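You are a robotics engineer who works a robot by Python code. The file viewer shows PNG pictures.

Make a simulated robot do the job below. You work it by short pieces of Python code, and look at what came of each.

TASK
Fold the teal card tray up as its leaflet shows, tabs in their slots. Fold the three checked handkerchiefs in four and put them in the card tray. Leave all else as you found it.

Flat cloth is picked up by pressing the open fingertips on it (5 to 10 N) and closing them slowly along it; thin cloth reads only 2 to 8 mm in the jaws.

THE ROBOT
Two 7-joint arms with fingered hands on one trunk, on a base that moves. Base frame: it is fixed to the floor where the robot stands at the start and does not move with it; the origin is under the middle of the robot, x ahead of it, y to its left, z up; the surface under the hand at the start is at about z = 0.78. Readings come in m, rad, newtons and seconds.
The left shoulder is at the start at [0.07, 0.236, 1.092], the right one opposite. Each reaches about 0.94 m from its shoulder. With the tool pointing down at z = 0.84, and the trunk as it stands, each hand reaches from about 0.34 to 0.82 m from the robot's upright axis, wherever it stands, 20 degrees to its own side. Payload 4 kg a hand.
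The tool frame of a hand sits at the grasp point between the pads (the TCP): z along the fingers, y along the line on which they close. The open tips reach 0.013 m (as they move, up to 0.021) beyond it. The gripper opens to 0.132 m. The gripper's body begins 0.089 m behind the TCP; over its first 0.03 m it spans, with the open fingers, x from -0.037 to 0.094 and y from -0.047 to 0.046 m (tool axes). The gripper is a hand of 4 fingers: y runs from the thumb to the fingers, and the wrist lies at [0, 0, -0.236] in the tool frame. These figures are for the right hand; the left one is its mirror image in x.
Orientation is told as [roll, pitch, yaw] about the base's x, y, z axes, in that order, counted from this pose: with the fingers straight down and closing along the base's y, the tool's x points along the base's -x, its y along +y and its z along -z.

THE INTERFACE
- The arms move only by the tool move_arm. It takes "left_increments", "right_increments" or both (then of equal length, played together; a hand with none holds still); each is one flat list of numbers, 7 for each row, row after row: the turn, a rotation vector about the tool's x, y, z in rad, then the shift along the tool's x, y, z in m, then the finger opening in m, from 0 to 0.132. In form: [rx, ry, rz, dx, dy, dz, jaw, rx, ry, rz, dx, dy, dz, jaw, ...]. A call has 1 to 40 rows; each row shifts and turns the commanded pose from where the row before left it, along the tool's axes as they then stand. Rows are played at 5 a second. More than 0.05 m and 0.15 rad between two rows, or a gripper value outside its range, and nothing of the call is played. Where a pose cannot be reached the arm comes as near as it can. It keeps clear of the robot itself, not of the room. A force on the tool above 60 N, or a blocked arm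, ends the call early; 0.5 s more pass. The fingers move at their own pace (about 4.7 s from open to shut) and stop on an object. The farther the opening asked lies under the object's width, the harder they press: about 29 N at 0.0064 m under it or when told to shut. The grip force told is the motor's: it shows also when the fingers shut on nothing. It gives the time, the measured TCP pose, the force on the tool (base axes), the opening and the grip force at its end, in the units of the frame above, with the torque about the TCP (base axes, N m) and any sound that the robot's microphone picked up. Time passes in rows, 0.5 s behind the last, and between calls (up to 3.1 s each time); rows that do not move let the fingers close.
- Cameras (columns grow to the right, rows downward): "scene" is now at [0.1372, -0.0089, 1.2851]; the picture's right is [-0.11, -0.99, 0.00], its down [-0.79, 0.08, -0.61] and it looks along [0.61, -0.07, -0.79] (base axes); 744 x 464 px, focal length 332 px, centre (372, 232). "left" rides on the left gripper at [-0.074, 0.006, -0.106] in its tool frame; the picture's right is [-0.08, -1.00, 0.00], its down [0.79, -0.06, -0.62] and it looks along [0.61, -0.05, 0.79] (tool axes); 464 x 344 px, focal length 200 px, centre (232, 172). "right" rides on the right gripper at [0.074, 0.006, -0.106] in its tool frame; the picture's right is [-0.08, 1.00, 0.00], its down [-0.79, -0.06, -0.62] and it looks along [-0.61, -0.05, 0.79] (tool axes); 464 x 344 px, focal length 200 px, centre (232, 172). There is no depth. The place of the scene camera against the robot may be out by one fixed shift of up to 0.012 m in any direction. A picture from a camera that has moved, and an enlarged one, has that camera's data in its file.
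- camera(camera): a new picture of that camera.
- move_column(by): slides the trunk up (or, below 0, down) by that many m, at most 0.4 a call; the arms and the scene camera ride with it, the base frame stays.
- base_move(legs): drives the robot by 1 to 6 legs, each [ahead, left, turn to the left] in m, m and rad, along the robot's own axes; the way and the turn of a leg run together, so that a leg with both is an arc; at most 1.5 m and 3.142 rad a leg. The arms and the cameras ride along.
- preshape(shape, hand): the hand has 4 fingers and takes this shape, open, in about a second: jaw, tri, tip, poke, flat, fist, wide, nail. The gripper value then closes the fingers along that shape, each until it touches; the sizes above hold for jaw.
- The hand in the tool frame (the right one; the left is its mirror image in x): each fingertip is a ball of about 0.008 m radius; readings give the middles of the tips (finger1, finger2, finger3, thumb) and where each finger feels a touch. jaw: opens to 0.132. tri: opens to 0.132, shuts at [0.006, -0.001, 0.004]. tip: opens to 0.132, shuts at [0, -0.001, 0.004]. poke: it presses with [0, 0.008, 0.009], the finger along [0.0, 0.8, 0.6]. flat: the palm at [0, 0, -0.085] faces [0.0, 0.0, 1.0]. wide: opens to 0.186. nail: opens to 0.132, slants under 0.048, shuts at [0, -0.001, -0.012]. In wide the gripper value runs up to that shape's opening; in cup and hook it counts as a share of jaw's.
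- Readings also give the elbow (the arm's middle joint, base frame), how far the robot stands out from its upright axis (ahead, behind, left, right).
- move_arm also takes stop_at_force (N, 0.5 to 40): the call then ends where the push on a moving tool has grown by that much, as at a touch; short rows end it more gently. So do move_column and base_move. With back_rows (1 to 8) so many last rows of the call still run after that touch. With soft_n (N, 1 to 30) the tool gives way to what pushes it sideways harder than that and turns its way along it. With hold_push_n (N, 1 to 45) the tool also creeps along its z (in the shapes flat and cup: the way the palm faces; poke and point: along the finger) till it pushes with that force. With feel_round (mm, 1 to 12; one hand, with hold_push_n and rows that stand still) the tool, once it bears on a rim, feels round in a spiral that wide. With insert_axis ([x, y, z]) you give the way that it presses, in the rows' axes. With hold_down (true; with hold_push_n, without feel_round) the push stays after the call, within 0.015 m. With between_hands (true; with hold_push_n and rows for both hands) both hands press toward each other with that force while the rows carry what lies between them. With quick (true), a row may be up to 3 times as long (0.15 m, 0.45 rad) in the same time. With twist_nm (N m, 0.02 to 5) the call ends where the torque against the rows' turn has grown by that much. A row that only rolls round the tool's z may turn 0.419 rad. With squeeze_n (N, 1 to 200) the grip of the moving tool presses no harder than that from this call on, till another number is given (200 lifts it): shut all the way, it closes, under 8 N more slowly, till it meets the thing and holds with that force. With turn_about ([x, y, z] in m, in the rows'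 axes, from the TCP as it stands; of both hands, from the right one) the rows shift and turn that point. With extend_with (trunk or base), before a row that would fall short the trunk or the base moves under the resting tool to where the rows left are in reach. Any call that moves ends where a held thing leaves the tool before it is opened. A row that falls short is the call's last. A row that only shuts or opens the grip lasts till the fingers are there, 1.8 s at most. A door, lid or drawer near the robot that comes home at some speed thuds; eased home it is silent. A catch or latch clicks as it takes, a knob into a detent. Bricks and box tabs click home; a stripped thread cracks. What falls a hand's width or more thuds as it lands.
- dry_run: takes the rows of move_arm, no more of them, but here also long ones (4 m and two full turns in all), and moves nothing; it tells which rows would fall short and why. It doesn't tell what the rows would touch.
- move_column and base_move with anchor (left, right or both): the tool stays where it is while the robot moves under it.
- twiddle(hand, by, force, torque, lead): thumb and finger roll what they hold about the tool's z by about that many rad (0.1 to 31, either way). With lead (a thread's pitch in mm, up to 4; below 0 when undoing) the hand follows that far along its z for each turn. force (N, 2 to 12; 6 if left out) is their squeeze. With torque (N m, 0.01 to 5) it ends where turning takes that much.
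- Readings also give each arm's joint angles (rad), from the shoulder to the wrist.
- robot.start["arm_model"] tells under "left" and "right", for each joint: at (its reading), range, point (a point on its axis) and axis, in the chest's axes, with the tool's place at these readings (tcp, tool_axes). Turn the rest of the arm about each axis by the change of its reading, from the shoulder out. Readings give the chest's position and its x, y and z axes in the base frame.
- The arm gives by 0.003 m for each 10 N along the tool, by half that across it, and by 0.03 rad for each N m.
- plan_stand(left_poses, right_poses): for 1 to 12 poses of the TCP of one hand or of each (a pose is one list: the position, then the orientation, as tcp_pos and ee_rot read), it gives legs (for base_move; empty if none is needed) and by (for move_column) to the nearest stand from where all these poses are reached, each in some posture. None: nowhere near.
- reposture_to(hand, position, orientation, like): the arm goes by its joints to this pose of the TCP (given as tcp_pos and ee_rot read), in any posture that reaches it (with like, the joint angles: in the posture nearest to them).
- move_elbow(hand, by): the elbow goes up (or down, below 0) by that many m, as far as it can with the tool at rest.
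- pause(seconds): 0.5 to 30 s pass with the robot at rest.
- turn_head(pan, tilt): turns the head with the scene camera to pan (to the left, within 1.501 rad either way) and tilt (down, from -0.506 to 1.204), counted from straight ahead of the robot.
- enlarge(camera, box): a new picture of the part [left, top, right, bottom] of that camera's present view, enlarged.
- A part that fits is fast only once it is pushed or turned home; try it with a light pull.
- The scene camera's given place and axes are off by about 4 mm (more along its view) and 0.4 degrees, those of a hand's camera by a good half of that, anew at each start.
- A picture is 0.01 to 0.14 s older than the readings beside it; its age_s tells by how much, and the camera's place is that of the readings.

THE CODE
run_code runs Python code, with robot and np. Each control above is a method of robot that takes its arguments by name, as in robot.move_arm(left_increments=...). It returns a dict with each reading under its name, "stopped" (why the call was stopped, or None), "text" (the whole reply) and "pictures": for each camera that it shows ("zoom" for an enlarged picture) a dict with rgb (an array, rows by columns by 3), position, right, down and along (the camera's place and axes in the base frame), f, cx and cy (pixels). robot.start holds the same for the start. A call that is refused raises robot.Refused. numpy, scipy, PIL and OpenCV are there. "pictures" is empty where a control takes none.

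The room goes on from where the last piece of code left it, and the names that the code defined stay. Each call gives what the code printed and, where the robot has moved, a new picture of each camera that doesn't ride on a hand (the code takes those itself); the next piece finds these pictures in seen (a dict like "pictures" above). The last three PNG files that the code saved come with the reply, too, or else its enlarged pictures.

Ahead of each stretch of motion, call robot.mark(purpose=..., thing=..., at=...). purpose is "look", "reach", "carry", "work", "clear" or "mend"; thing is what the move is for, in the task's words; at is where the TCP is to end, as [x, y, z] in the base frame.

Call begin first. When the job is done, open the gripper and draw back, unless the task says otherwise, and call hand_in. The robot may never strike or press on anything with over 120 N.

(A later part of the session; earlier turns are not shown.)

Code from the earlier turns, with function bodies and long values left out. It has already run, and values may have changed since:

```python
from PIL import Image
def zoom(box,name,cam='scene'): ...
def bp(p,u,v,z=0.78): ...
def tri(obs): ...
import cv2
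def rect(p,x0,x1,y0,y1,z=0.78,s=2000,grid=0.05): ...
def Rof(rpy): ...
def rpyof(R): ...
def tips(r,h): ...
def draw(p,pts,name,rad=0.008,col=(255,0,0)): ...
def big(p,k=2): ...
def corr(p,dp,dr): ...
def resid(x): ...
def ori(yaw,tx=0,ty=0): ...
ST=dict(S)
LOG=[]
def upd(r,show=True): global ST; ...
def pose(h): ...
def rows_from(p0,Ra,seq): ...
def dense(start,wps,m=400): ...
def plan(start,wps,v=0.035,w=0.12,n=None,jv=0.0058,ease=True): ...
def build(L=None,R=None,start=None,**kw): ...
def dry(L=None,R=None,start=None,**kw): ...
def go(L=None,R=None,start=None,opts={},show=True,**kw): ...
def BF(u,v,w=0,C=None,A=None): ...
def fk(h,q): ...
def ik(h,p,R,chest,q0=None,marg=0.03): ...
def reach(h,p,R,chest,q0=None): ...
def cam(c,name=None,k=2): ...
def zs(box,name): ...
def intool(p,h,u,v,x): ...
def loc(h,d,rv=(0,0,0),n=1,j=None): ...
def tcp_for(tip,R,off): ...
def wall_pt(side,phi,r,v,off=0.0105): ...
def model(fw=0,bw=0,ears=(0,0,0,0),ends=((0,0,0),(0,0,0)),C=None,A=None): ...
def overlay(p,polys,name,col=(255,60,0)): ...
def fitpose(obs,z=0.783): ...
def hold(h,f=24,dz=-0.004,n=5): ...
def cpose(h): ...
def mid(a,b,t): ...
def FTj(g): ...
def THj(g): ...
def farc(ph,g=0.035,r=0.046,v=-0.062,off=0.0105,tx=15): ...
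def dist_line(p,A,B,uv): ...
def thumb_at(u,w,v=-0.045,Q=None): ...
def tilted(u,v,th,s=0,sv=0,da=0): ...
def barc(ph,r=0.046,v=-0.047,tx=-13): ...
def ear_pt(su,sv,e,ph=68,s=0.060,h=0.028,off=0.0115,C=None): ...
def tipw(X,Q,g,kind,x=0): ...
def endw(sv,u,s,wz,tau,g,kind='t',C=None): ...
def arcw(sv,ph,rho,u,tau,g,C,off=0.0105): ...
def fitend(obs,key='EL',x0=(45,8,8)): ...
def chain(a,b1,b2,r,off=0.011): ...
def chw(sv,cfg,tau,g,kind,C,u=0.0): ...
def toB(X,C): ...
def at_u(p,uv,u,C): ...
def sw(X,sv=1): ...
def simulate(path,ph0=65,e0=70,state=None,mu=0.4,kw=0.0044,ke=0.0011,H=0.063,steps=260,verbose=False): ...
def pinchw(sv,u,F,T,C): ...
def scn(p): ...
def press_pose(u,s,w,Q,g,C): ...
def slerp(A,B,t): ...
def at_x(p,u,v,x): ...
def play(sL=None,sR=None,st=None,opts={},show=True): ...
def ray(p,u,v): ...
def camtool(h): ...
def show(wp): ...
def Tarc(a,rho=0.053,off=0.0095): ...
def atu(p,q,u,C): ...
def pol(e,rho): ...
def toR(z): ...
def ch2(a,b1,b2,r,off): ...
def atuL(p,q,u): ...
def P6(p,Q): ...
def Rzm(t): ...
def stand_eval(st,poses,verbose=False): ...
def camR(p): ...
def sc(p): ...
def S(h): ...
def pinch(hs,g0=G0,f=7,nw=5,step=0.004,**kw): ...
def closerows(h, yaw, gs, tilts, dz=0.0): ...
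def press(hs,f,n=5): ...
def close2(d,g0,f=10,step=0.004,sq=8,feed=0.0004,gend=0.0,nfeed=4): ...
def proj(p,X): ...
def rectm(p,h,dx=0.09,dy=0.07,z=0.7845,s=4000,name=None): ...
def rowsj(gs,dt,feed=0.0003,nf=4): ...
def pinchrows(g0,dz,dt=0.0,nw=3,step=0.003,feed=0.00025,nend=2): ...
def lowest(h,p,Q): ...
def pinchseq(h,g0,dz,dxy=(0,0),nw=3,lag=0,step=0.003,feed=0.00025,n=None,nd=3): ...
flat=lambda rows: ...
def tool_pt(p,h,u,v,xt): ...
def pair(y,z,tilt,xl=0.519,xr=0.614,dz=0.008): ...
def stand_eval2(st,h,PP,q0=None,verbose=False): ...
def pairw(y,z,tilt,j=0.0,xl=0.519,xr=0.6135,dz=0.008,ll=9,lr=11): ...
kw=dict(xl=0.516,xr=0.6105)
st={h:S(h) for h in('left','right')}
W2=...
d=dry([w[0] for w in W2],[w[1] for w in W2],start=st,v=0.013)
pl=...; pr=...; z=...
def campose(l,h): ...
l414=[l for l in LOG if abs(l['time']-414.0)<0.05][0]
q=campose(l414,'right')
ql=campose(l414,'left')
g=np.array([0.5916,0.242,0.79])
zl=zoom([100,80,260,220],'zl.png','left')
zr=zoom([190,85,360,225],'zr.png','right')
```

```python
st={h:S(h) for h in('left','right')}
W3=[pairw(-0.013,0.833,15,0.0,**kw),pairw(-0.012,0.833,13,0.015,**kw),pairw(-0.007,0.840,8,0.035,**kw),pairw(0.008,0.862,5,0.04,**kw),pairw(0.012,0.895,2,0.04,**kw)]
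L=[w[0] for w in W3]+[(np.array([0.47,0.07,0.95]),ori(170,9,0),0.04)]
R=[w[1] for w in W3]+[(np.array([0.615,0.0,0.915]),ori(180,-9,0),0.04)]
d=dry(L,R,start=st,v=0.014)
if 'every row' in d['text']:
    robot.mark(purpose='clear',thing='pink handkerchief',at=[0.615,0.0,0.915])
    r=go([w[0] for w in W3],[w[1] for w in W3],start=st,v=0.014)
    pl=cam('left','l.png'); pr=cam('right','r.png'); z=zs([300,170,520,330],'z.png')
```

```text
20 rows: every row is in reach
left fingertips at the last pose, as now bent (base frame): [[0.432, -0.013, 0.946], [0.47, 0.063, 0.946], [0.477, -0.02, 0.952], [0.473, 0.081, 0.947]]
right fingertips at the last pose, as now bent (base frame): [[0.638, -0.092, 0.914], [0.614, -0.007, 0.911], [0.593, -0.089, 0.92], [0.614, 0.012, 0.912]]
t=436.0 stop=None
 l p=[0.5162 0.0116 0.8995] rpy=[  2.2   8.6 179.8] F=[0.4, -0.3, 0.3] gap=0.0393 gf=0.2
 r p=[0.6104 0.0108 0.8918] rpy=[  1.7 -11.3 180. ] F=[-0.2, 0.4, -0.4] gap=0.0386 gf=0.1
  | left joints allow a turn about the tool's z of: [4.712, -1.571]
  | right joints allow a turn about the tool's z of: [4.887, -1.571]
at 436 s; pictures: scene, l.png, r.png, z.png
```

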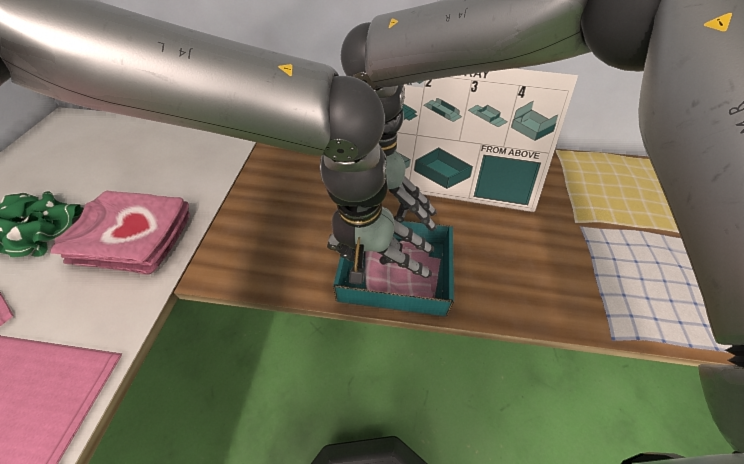

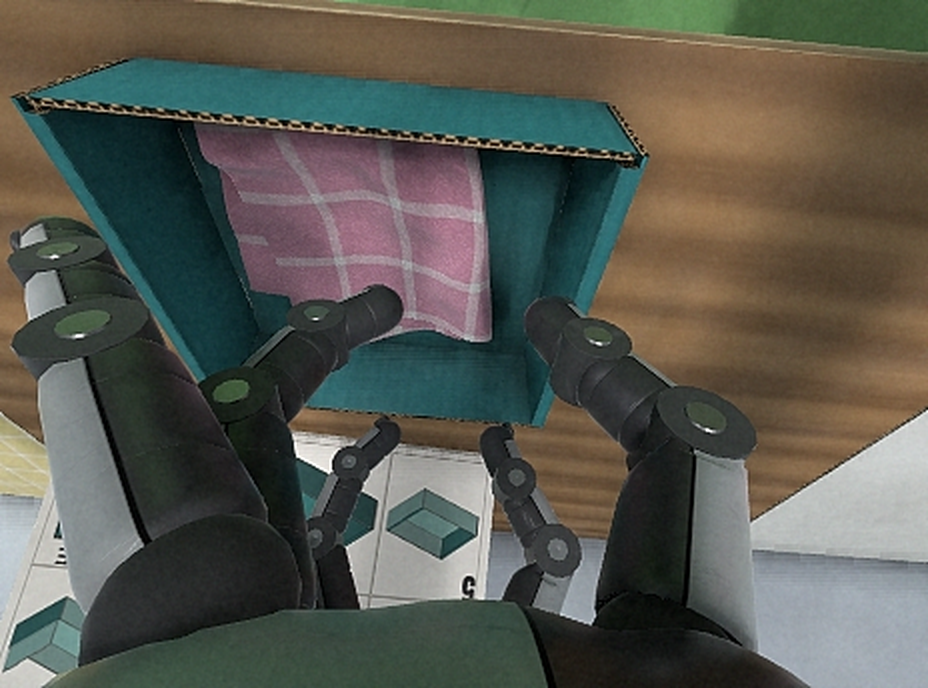

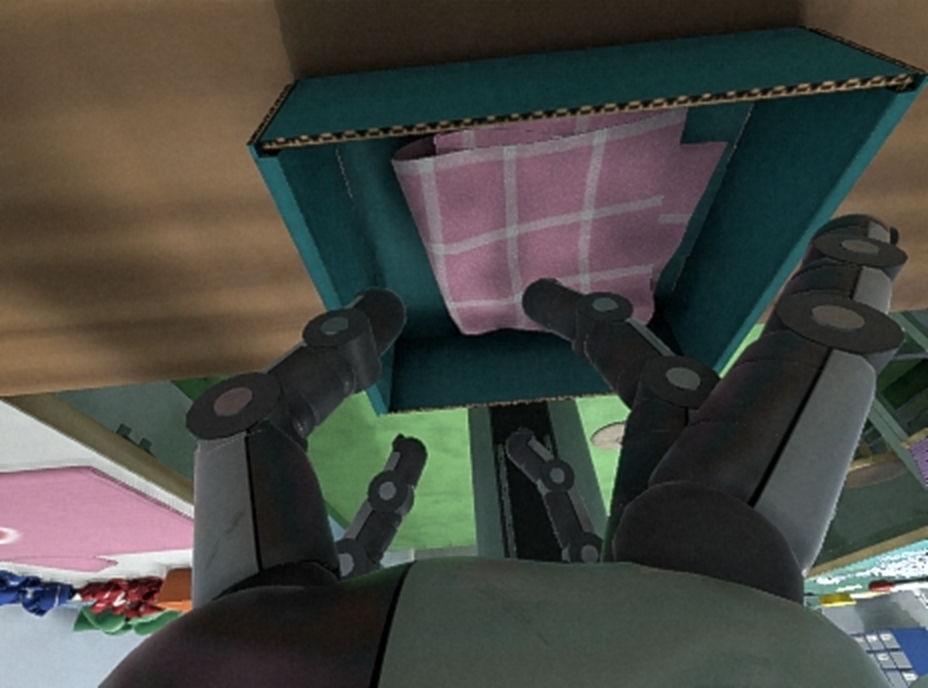

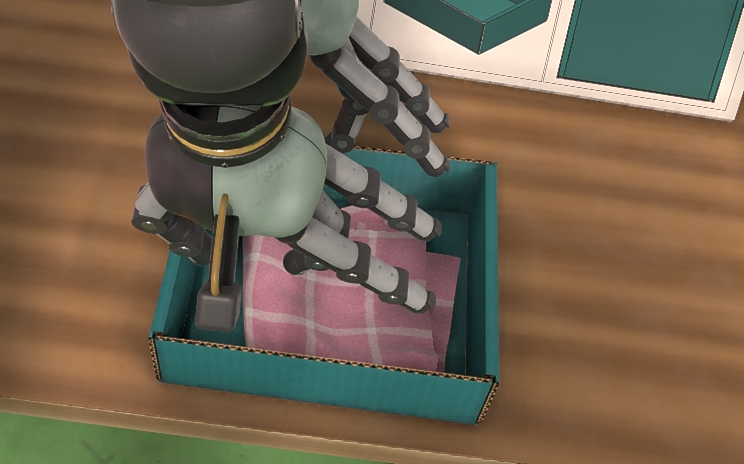

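```python
zl=zoom([85,50,265,185],'zl.png','left'); zr=zoom([185,40,375,182],'zr.png','right'); z2=zs([355,225,455,305],'z.png')
ims=[rect(p_,0.47,0.67,-0.15,0.07,z=0.792,s=2600,grid=0.02) for p_ in (zl,zr,z2)]
Image.fromarray(np.hstack(ims)).save('rect.png')
Image.fromarray(cv2.resize(zl['rgb'],None,fx=2,fy=2,interpolation=cv2.INTER_CUBIC)).save('zl.png');Image.fromarray(cv2.resize(zr['rgb'],None,fx=2,fy=2,interpolation=cv2.INTER_CUBIC)).save('zr.png')
```

```text
at 436 s; pictures: rect.png, zl.png, zr.png
```

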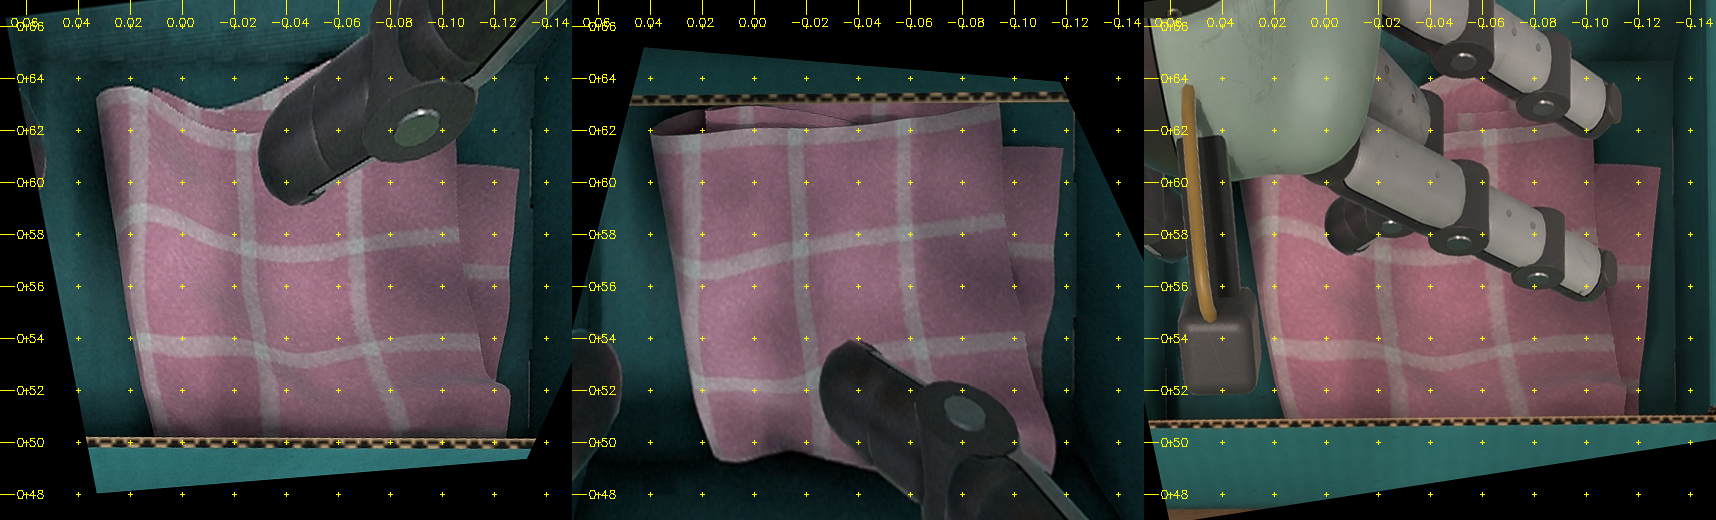

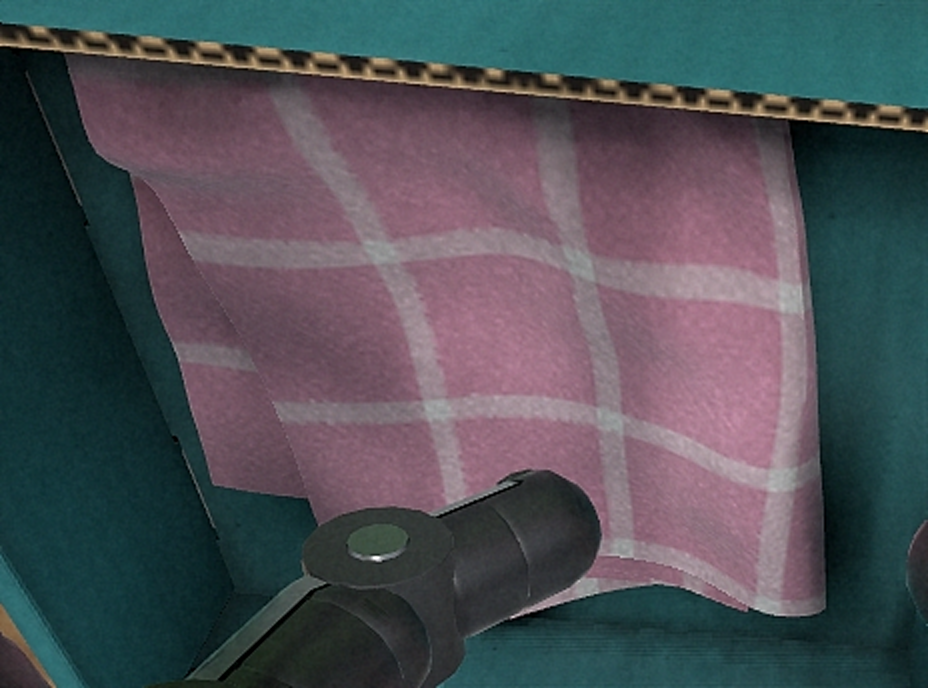

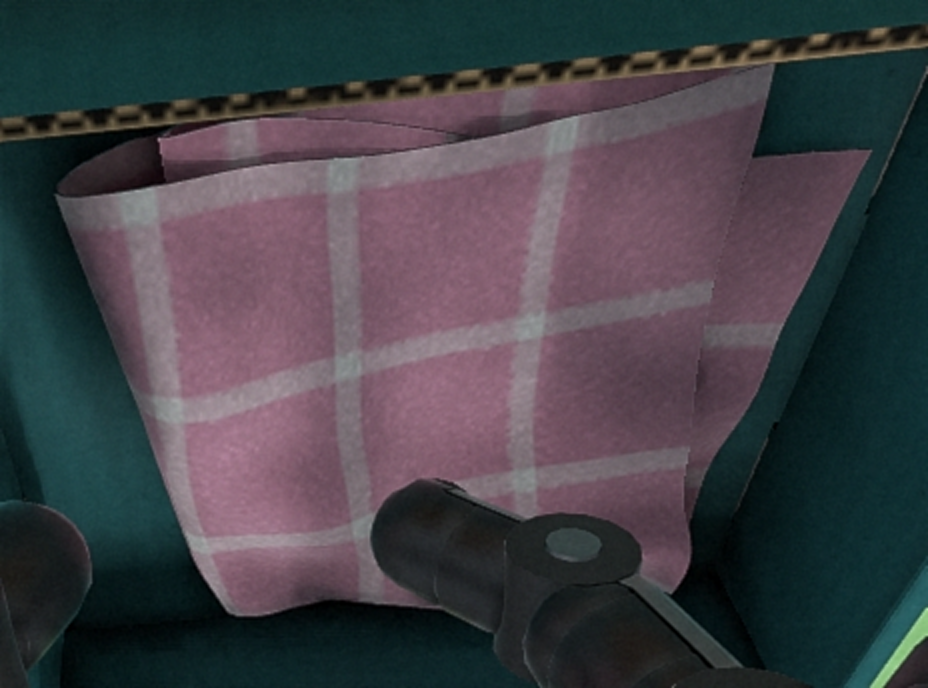

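```python
for nm,uv in [('sp dist',(858,246)),('sp mid',(838,318))]:
    print(nm,tool_pt(pr,'right',*uv,0.033).round(4))
im=z['rgb'].copy()
for h in('left','right'):
    for t in tips(ST,h): cv2.circle(im,tuple(int(round(v)) for v in proj(z,t)),3,(255,0,0) if h=='left' else (0,255,0),-1)
Image.fromarray(im[0:330,100:520]).resize((1260,990)).save('z.png')
SP=np.array(ST['right_fingertips'][0]); print(ST['right_fingertips'])
Qp=ori(180,-11,27)
X0=np.array([0.602,-0.114,0.794]); P0=X0-Qp@SP
print('TCP',P0.round(4)); print((P0+np.array(ST['right_fingertips'])@Qp.T).round(4))
for nm,v in [('spd',[0.023,0.081,-0.03]),('spm',[0.023,0.06,-0.052]),('thd',[0,-0.041,-0.012]),('thm',[0,-0.055,-0.04]),('cam',[0.074,0.006,-0.106]),('palm',[0.04,0.046,-0.089])]: print(nm,(P0+Qp@np.array(v)).round(3))
```

```text
sp dist [ 0.033   0.0824 -0.0304]
sp mid [ 0.033   0.0621 -0.0538]
[[0.0233, 0.1036, -0.0126], [-0.0008, 0.0279, 0.0056], [-0.0229, 0.1016, -0.012], [0.0, -0.0296, 0.0036]]
TCP [ 0.5814 -0.017   0.834 ]
[[ 0.602  -0.114   0.794 ]
 [ 0.5783 -0.0394  0.8167]
 [ 0.5566 -0.114   0.8029]
 [ 0.582   0.011   0.8442]]
spd [ 0.606 -0.102  0.819]
spm [ 0.611 -0.093  0.848]
thd [0.585 0.014 0.863]
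thm [0.591 0.014 0.894]
cam [ 0.673 -0.067  0.91 ]
palm [ 0.635 -0.096  0.884]
at 436 s; pictures: z.png
```

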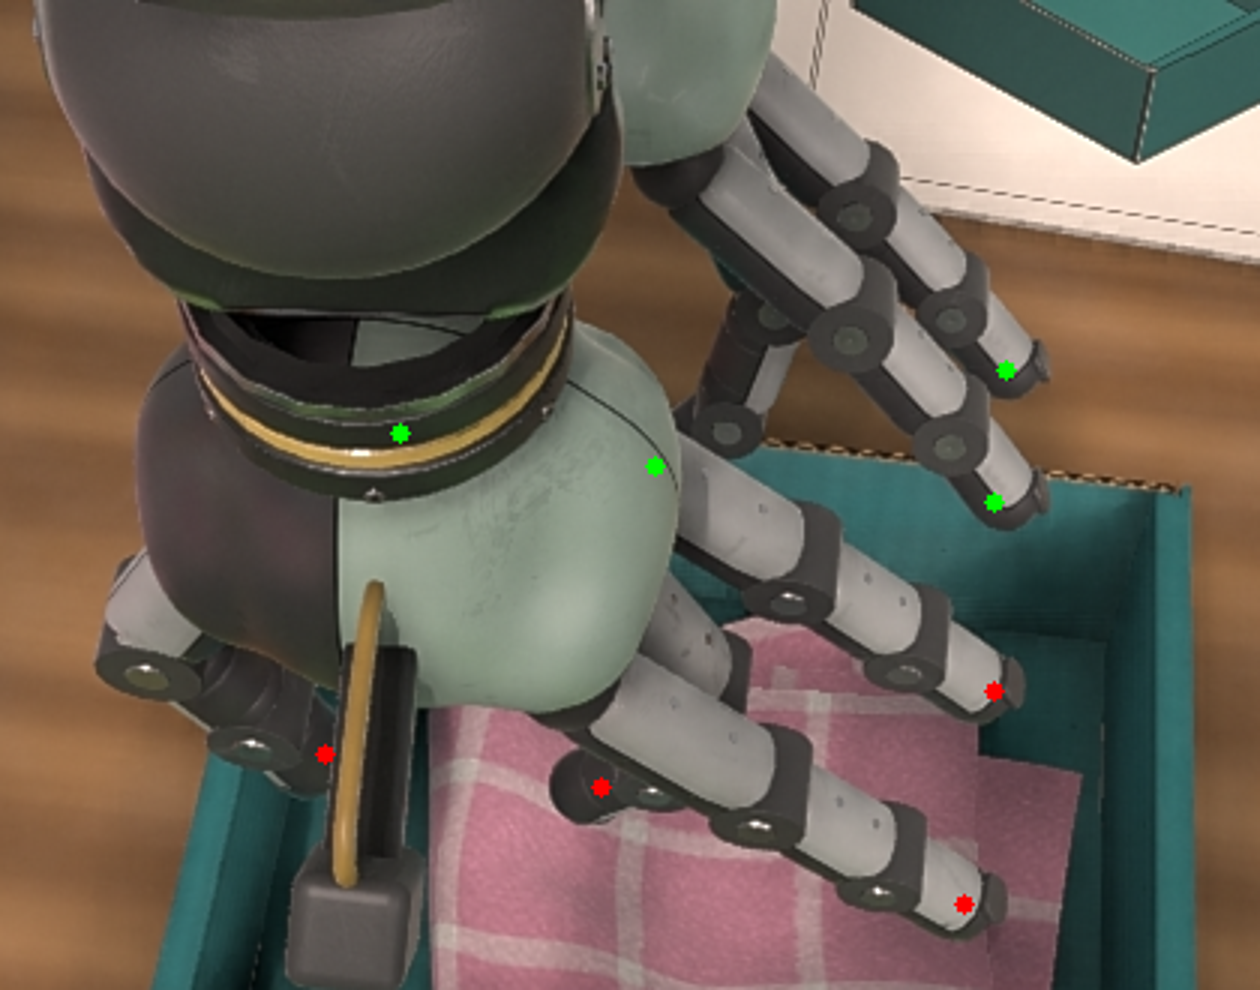

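```python
st={h:S(h) for h in('left','right')}
Qp=ori(180,-13,29)
def spw(X,Q=None,j=0.04): 
    Q=Qp if Q is None else Q
    return (np.array(X)-Q@SP,Q,j)
L=[(np.array([0.49,0.04,0.93]),ori(175,9,0),0.04),(np.array([0.44,0.12,0.95]),ori(150,6,0),0.04)]
R=[spw([0.625,-0.10,0.905],ori(180,-12,8)),spw([0.603,-0.108,0.86],ori(180,-13,24)),spw([0.599,-0.112,0.825]),spw([0.598,-0.113,0.804])]
d=dry(L,R,start=st,v=0.016)
if 'every row' in d['text']:
    robot.mark(purpose='mend',thing='pink handkerchief',at=[float(x) for x in spw([0.598,-0.113,0.794])[0]])
    r=go(L,R,start=st,v=0.016)
    pr=cam('right','r.png'); z2=zs([355,215,465,305],'z.png')
    im=rect(z2,0.47,0.67,-0.15,0.07,z=0.789,s=3500,grid=0.02); T=tips(ST,'right'); print(T)
    for t in T: cv2.circle(im,(int((0.07-t[1])*3500),int((0.67-t[0])*3500)),4,(0,255,0),-1)
    Image.fromarray(im).save('rect.png')
```

```text
12 rows: every row is in reach
left fingertips at the last pose, as now bent (base frame): [[0.368, 0.043, 0.954], [0.426, 0.096, 0.943], [0.407, 0.02, 0.959], [0.455, 0.145, 0.947]]
right fingertips at the last pose, as now bent (base frame): [[0.598, -0.112, 0.804], [0.576, -0.038, 0.829], [0.553, -0.113, 0.814], [0.579, 0.011, 0.858]]
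t=439.6 stop=None
 l p=[0.4398 0.121  0.9492] rpy=[ -3.    5.5 150.3] F=[0.2, -0.6, 0.3] gap=0.0393 gf=0.1
 r p=[ 0.5792 -0.0163  0.8479] rpy=[ -29.3  -12.2 -177. ] F=[-0.3, 0.6, -0.8] gap=0.0387 gf=0.0
  | left joints allow a turn about the tool's z of: [4.014, -1.92]
  | right joints allow a turn about the tool's z of: [5.061, -1.396]
[[ 0.5985 -0.1119  0.8041]
 [ 0.5756 -0.0381  0.8299]
 [ 0.5534 -0.1122  0.8143]
 [ 0.5802  0.0114  0.859 ]]
at 440 s; pictures: scene, r.png, z.png, rect.png
```

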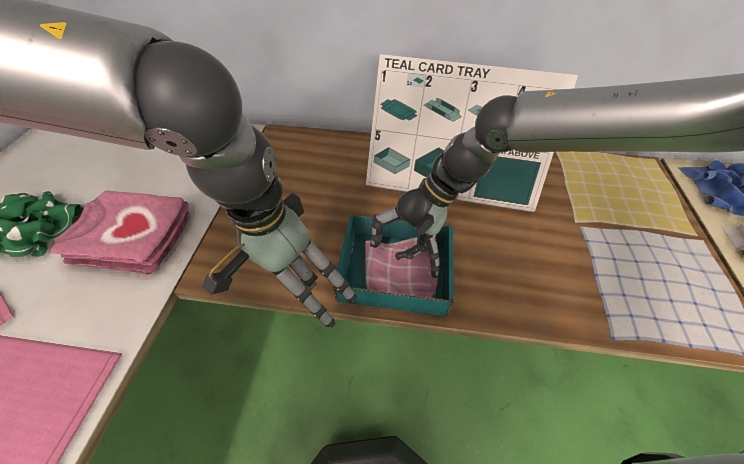

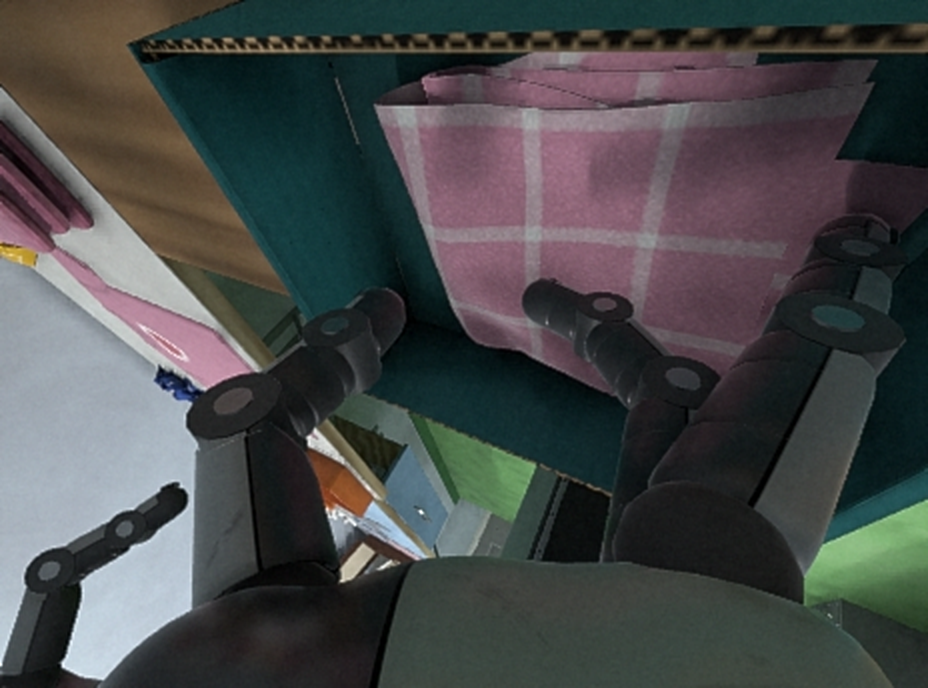

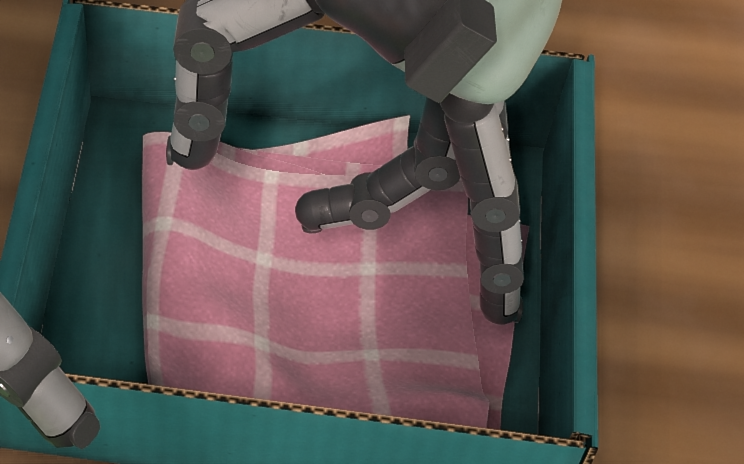

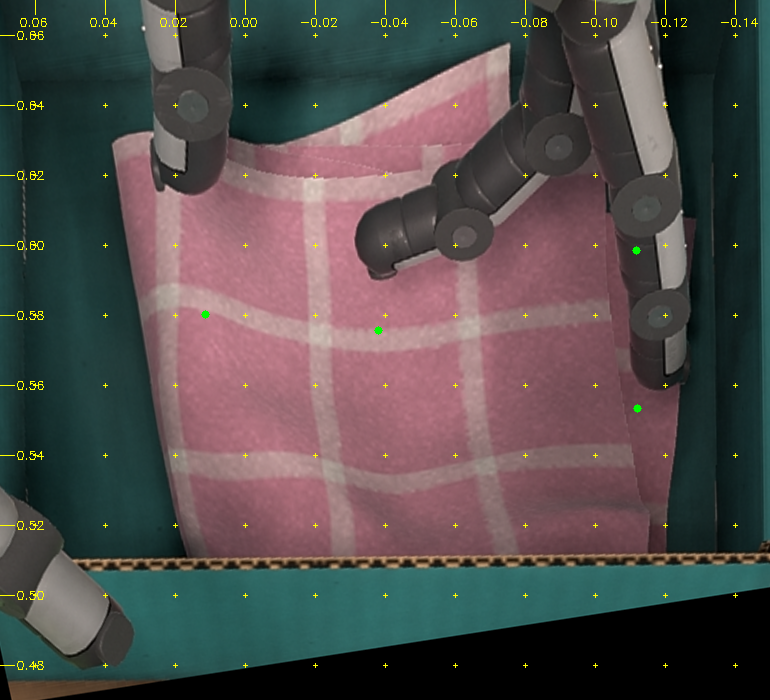

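```python
r=upd(robot.move_arm(right_increments=loc('right',[0,-0.002,-0.004],n=1)+loc('right',[0,0,-0.009],n=6),stop_at_force=2.0))
print(tips(ST,'right')[0],ST['right_fingertips'][0],ST['right_torque'])
z2=zs([385,225,465,295],'z.png')
```

```text
t=441.5 stop=stopped in row 7 (right hand): the force on the tool changed by as much as was asked; the commanded pose now lies on the row's line, as far along as the tool got
 l p=[0.4402 0.1202 0.9494] rpy=[ -3.    5.5 150.3] F=[0.0, -0.5, 0.5] gap=0.0393 gf=0.1
 r p=[ 0.5789 -0.0189  0.8379] rpy=[ -29.3  -12.2 -177. ] F=[-0.3, 0.5, -0.5] gap=0.0387 gf=0.1
  | right joints allow a turn about the tool's z of: [5.061, -1.396]
  | stopped in row 7 (right hand): the force on the tool changed by as much as was asked; the commanded pose now lies on the row's line, as far along as the tool got
[ 0.5982 -0.1145  0.7941] [0.0233, 0.1036, -0.0126] [0.02, -0.02, -0.04]
at 441 s; pictures: scene, z.png
```

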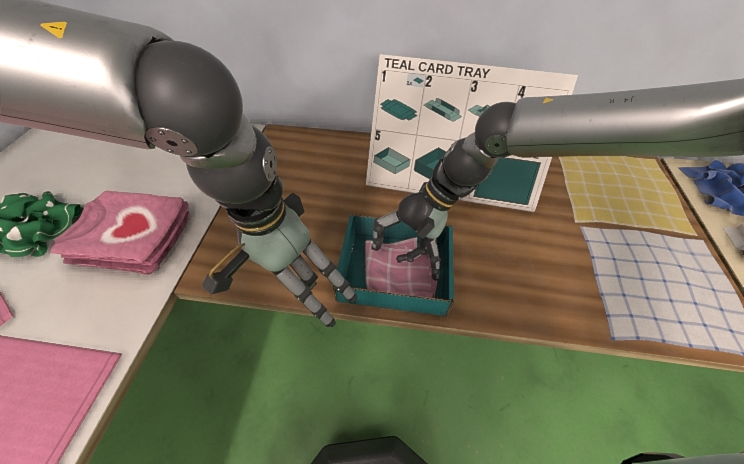

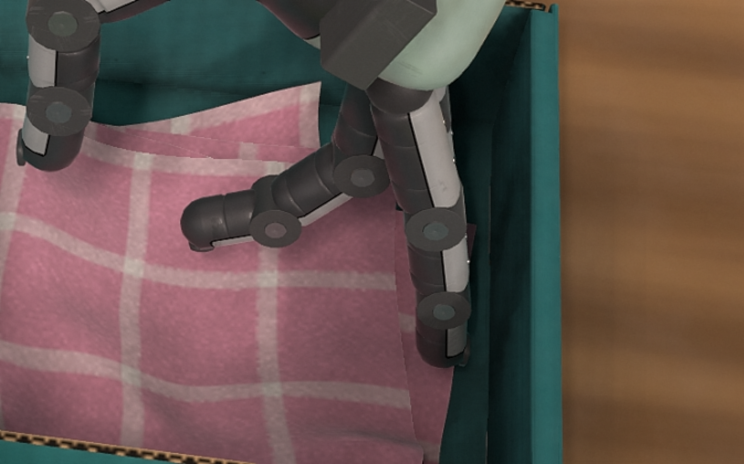

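```python
r=upd(robot.move_arm(right_increments=loc('right',[0,0,-0.0012],n=1)+loc('right',[0,0,0],n=1)+loc('right',[0.015,0.024,0],n=8),stop_at_force=8))
print(tips(ST,'right')[0],ST['right_fingertips'][0],ST['right_torque'])
pr=cam('right','r.png'); z2=zs([355,215,465,305],'z.png')
im=rect(z2,0.47,0.67,-0.15,0.07,z=0.789,s=3500,grid=0.02); T=tips(ST,'right')
for t in T: cv2.circle(im,(int((0.07-t[1])*3500),int((0.67-t[0])*3500)),4,(0,255,0),-1)
Image.fromarray(im).save('rect.png')
```

```text
t=444.0 stop=None
 l p=[0.44   0.1204 0.9495] rpy=[ -3.    5.5 150.3] F=[0.2, -0.5, 0.5] gap=0.0393 gf=0.2
 r p=[0.5938 0.0047 0.8372] rpy=[ -29.1  -12.3 -177.1] F=[-1.1, 0.6, 1.6] gap=0.0387 gf=0.0
  | right joints allow a turn about the tool's z of: [5.061, -1.396]
[ 0.6127 -0.0898  0.794 ] [0.023, 0.1024, -0.0121] [-0.21, -0.08, -0.11]
at 444 s; pictures: scene, r.png, z.png, rect.png
```

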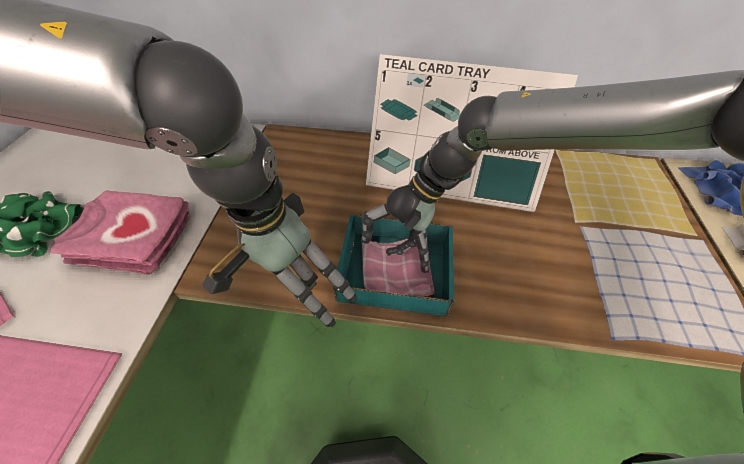

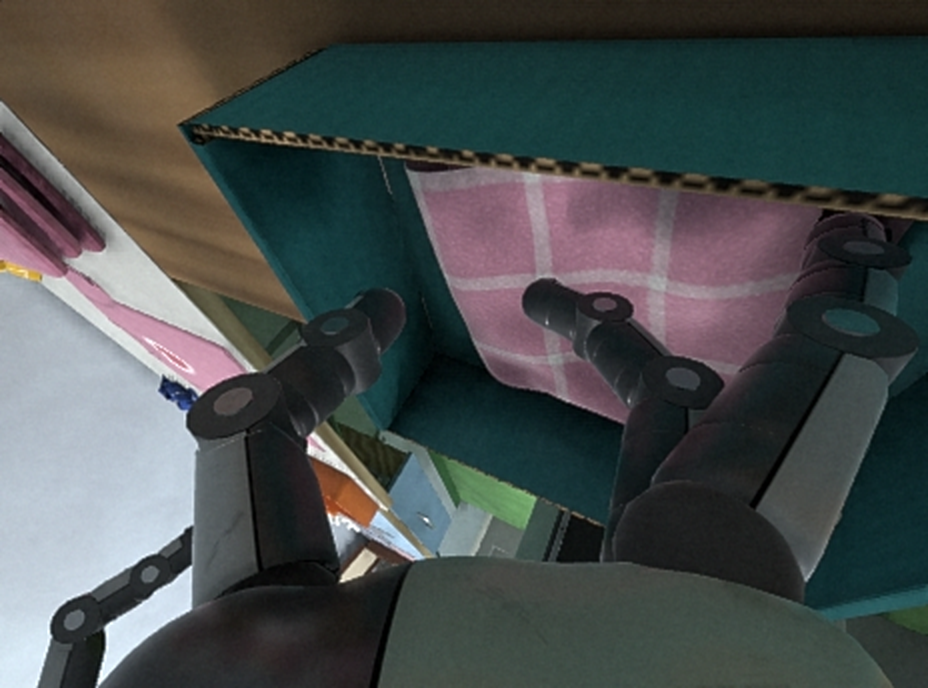

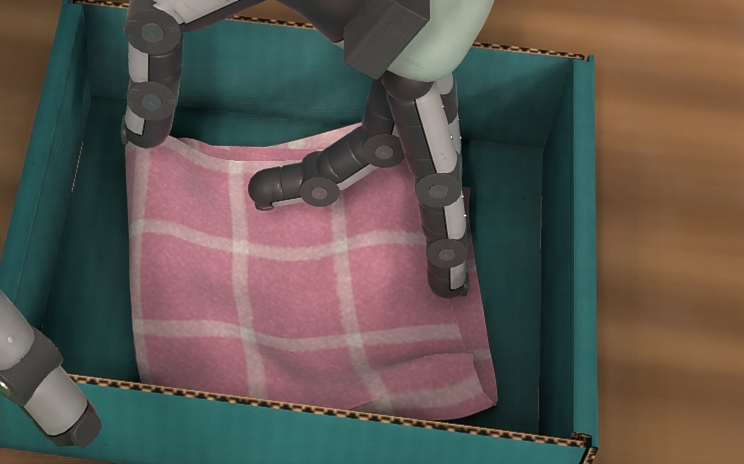

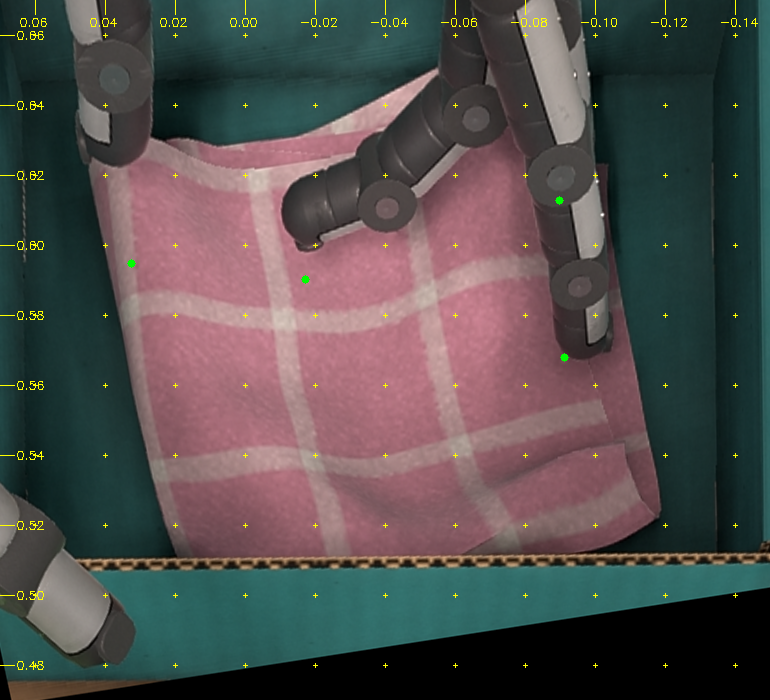

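```python
r=upd(robot.move_arm(right_increments=loc('right',[0.005,0.010,0],n=3),stop_at_force=8),False)
st={'right':S('right')}; p0=st['right'][0]
robot.mark(purpose='clear',thing='pink handkerchief',at=[0.56,-0.25,0.95])
R=[(p0+[-0.002,0,0.02],Qp,0.04),(p0+[-0.015,-0.01,0.075],ori(180,-10,22),0.045),(np.array([0.57,-0.12,0.96]),ori(165,-5,8),0.052),(np.array([0.56,-0.25,0.96]),ori(135,0,0),0.056)]
d=dry(None,R,start=st,v=0.03)
r=go(None,R,start=st,v=0.03)
z2=zs([345,215,465,310],'z.png')
Image.fromarray(rect(z2,0.47,0.67,-0.15,0.07,z=0.791,s=3500,grid=0.02)).save('rect.png')
pr=cam('right','r.png')
```

```text
14 rows: every row is in reach
right fingertips at the last pose, as now bent (base frame): [[0.504, -0.34, 0.971], [0.541, -0.271, 0.952], [0.472, -0.307, 0.97], [0.581, -0.23, 0.954]]
t=448.3 stop=None
 l p=[0.4404 0.12   0.9495] rpy=[ -3.    5.5 150.3] F=[0.3, -0.2, 0.5] gap=0.0393 gf=0.1
 r p=[ 0.5609 -0.251   0.9581] rpy=[ -0.2  -0.3 135.2] F=[-0.6, 0.4, -0.6] gap=0.0545 gf=0.0
  | right joints allow a turn about the tool's z of: [4.014, -1.92]
at 448 s; pictures: scene, z.png, rect.png, r.png
```

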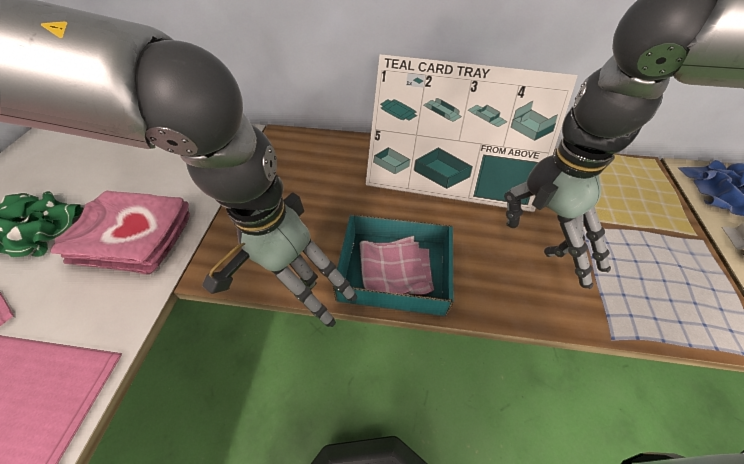

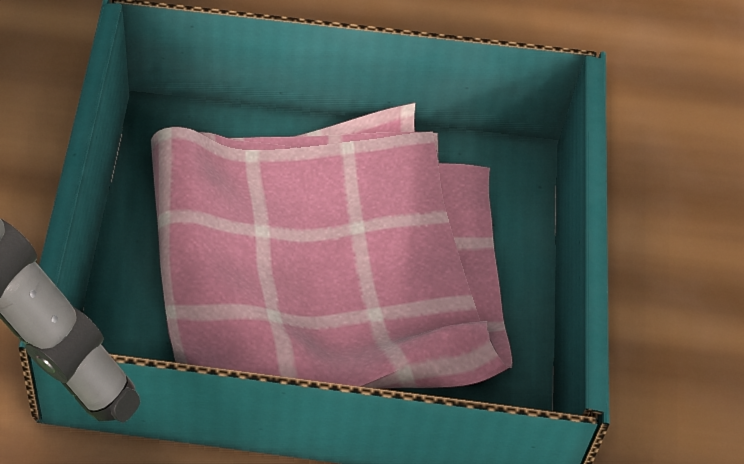

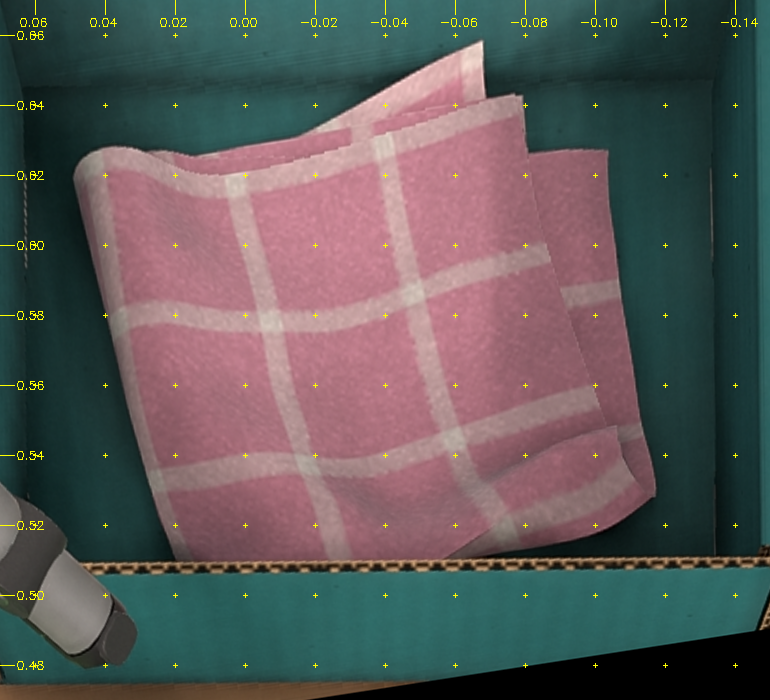

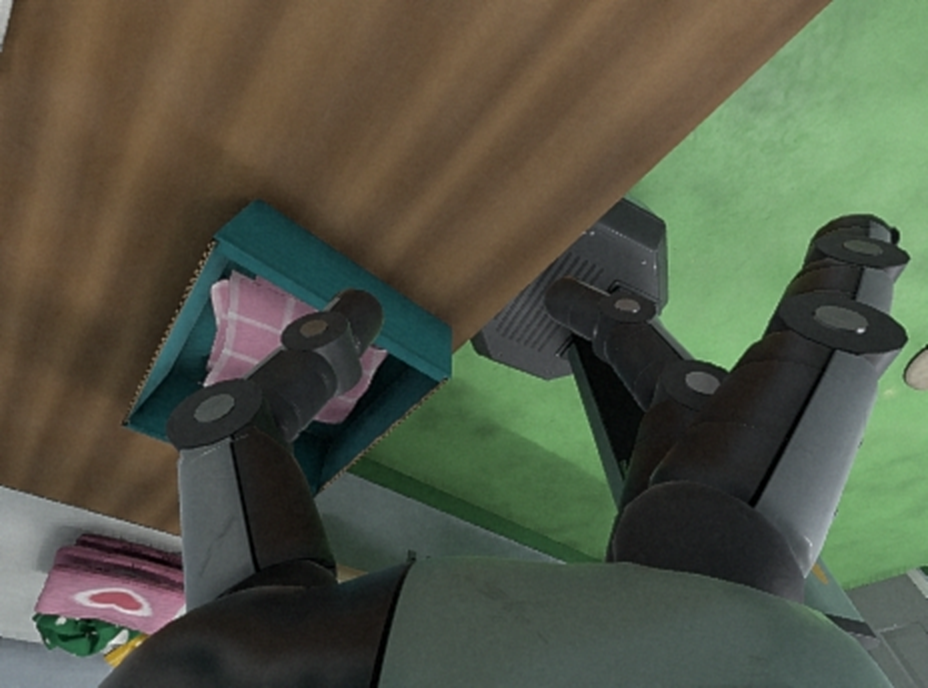

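```python
robot.mark(purpose='look',thing='white and yellow handkerchiefs',at=[float(x) for x in pose('right')[0]])
r=upd(robot.turn_head(pan=-1.05,tilt=0.90),False)
ps=cam('scene','s.png')
Image.fromarray(rect(ps,-0.4,1.1,-1.5,0.1,z=0.0,s=600,grid=0.2)).save('rect0.png')
Image.fromarray(rect(ps,0.0,1.1,-1.2,0.0,z=0.782,s=800,grid=0.1)).save('rect.png')
```

```text
at 450 s; pictures: scene, s.png, rect0.png, rect.png
```

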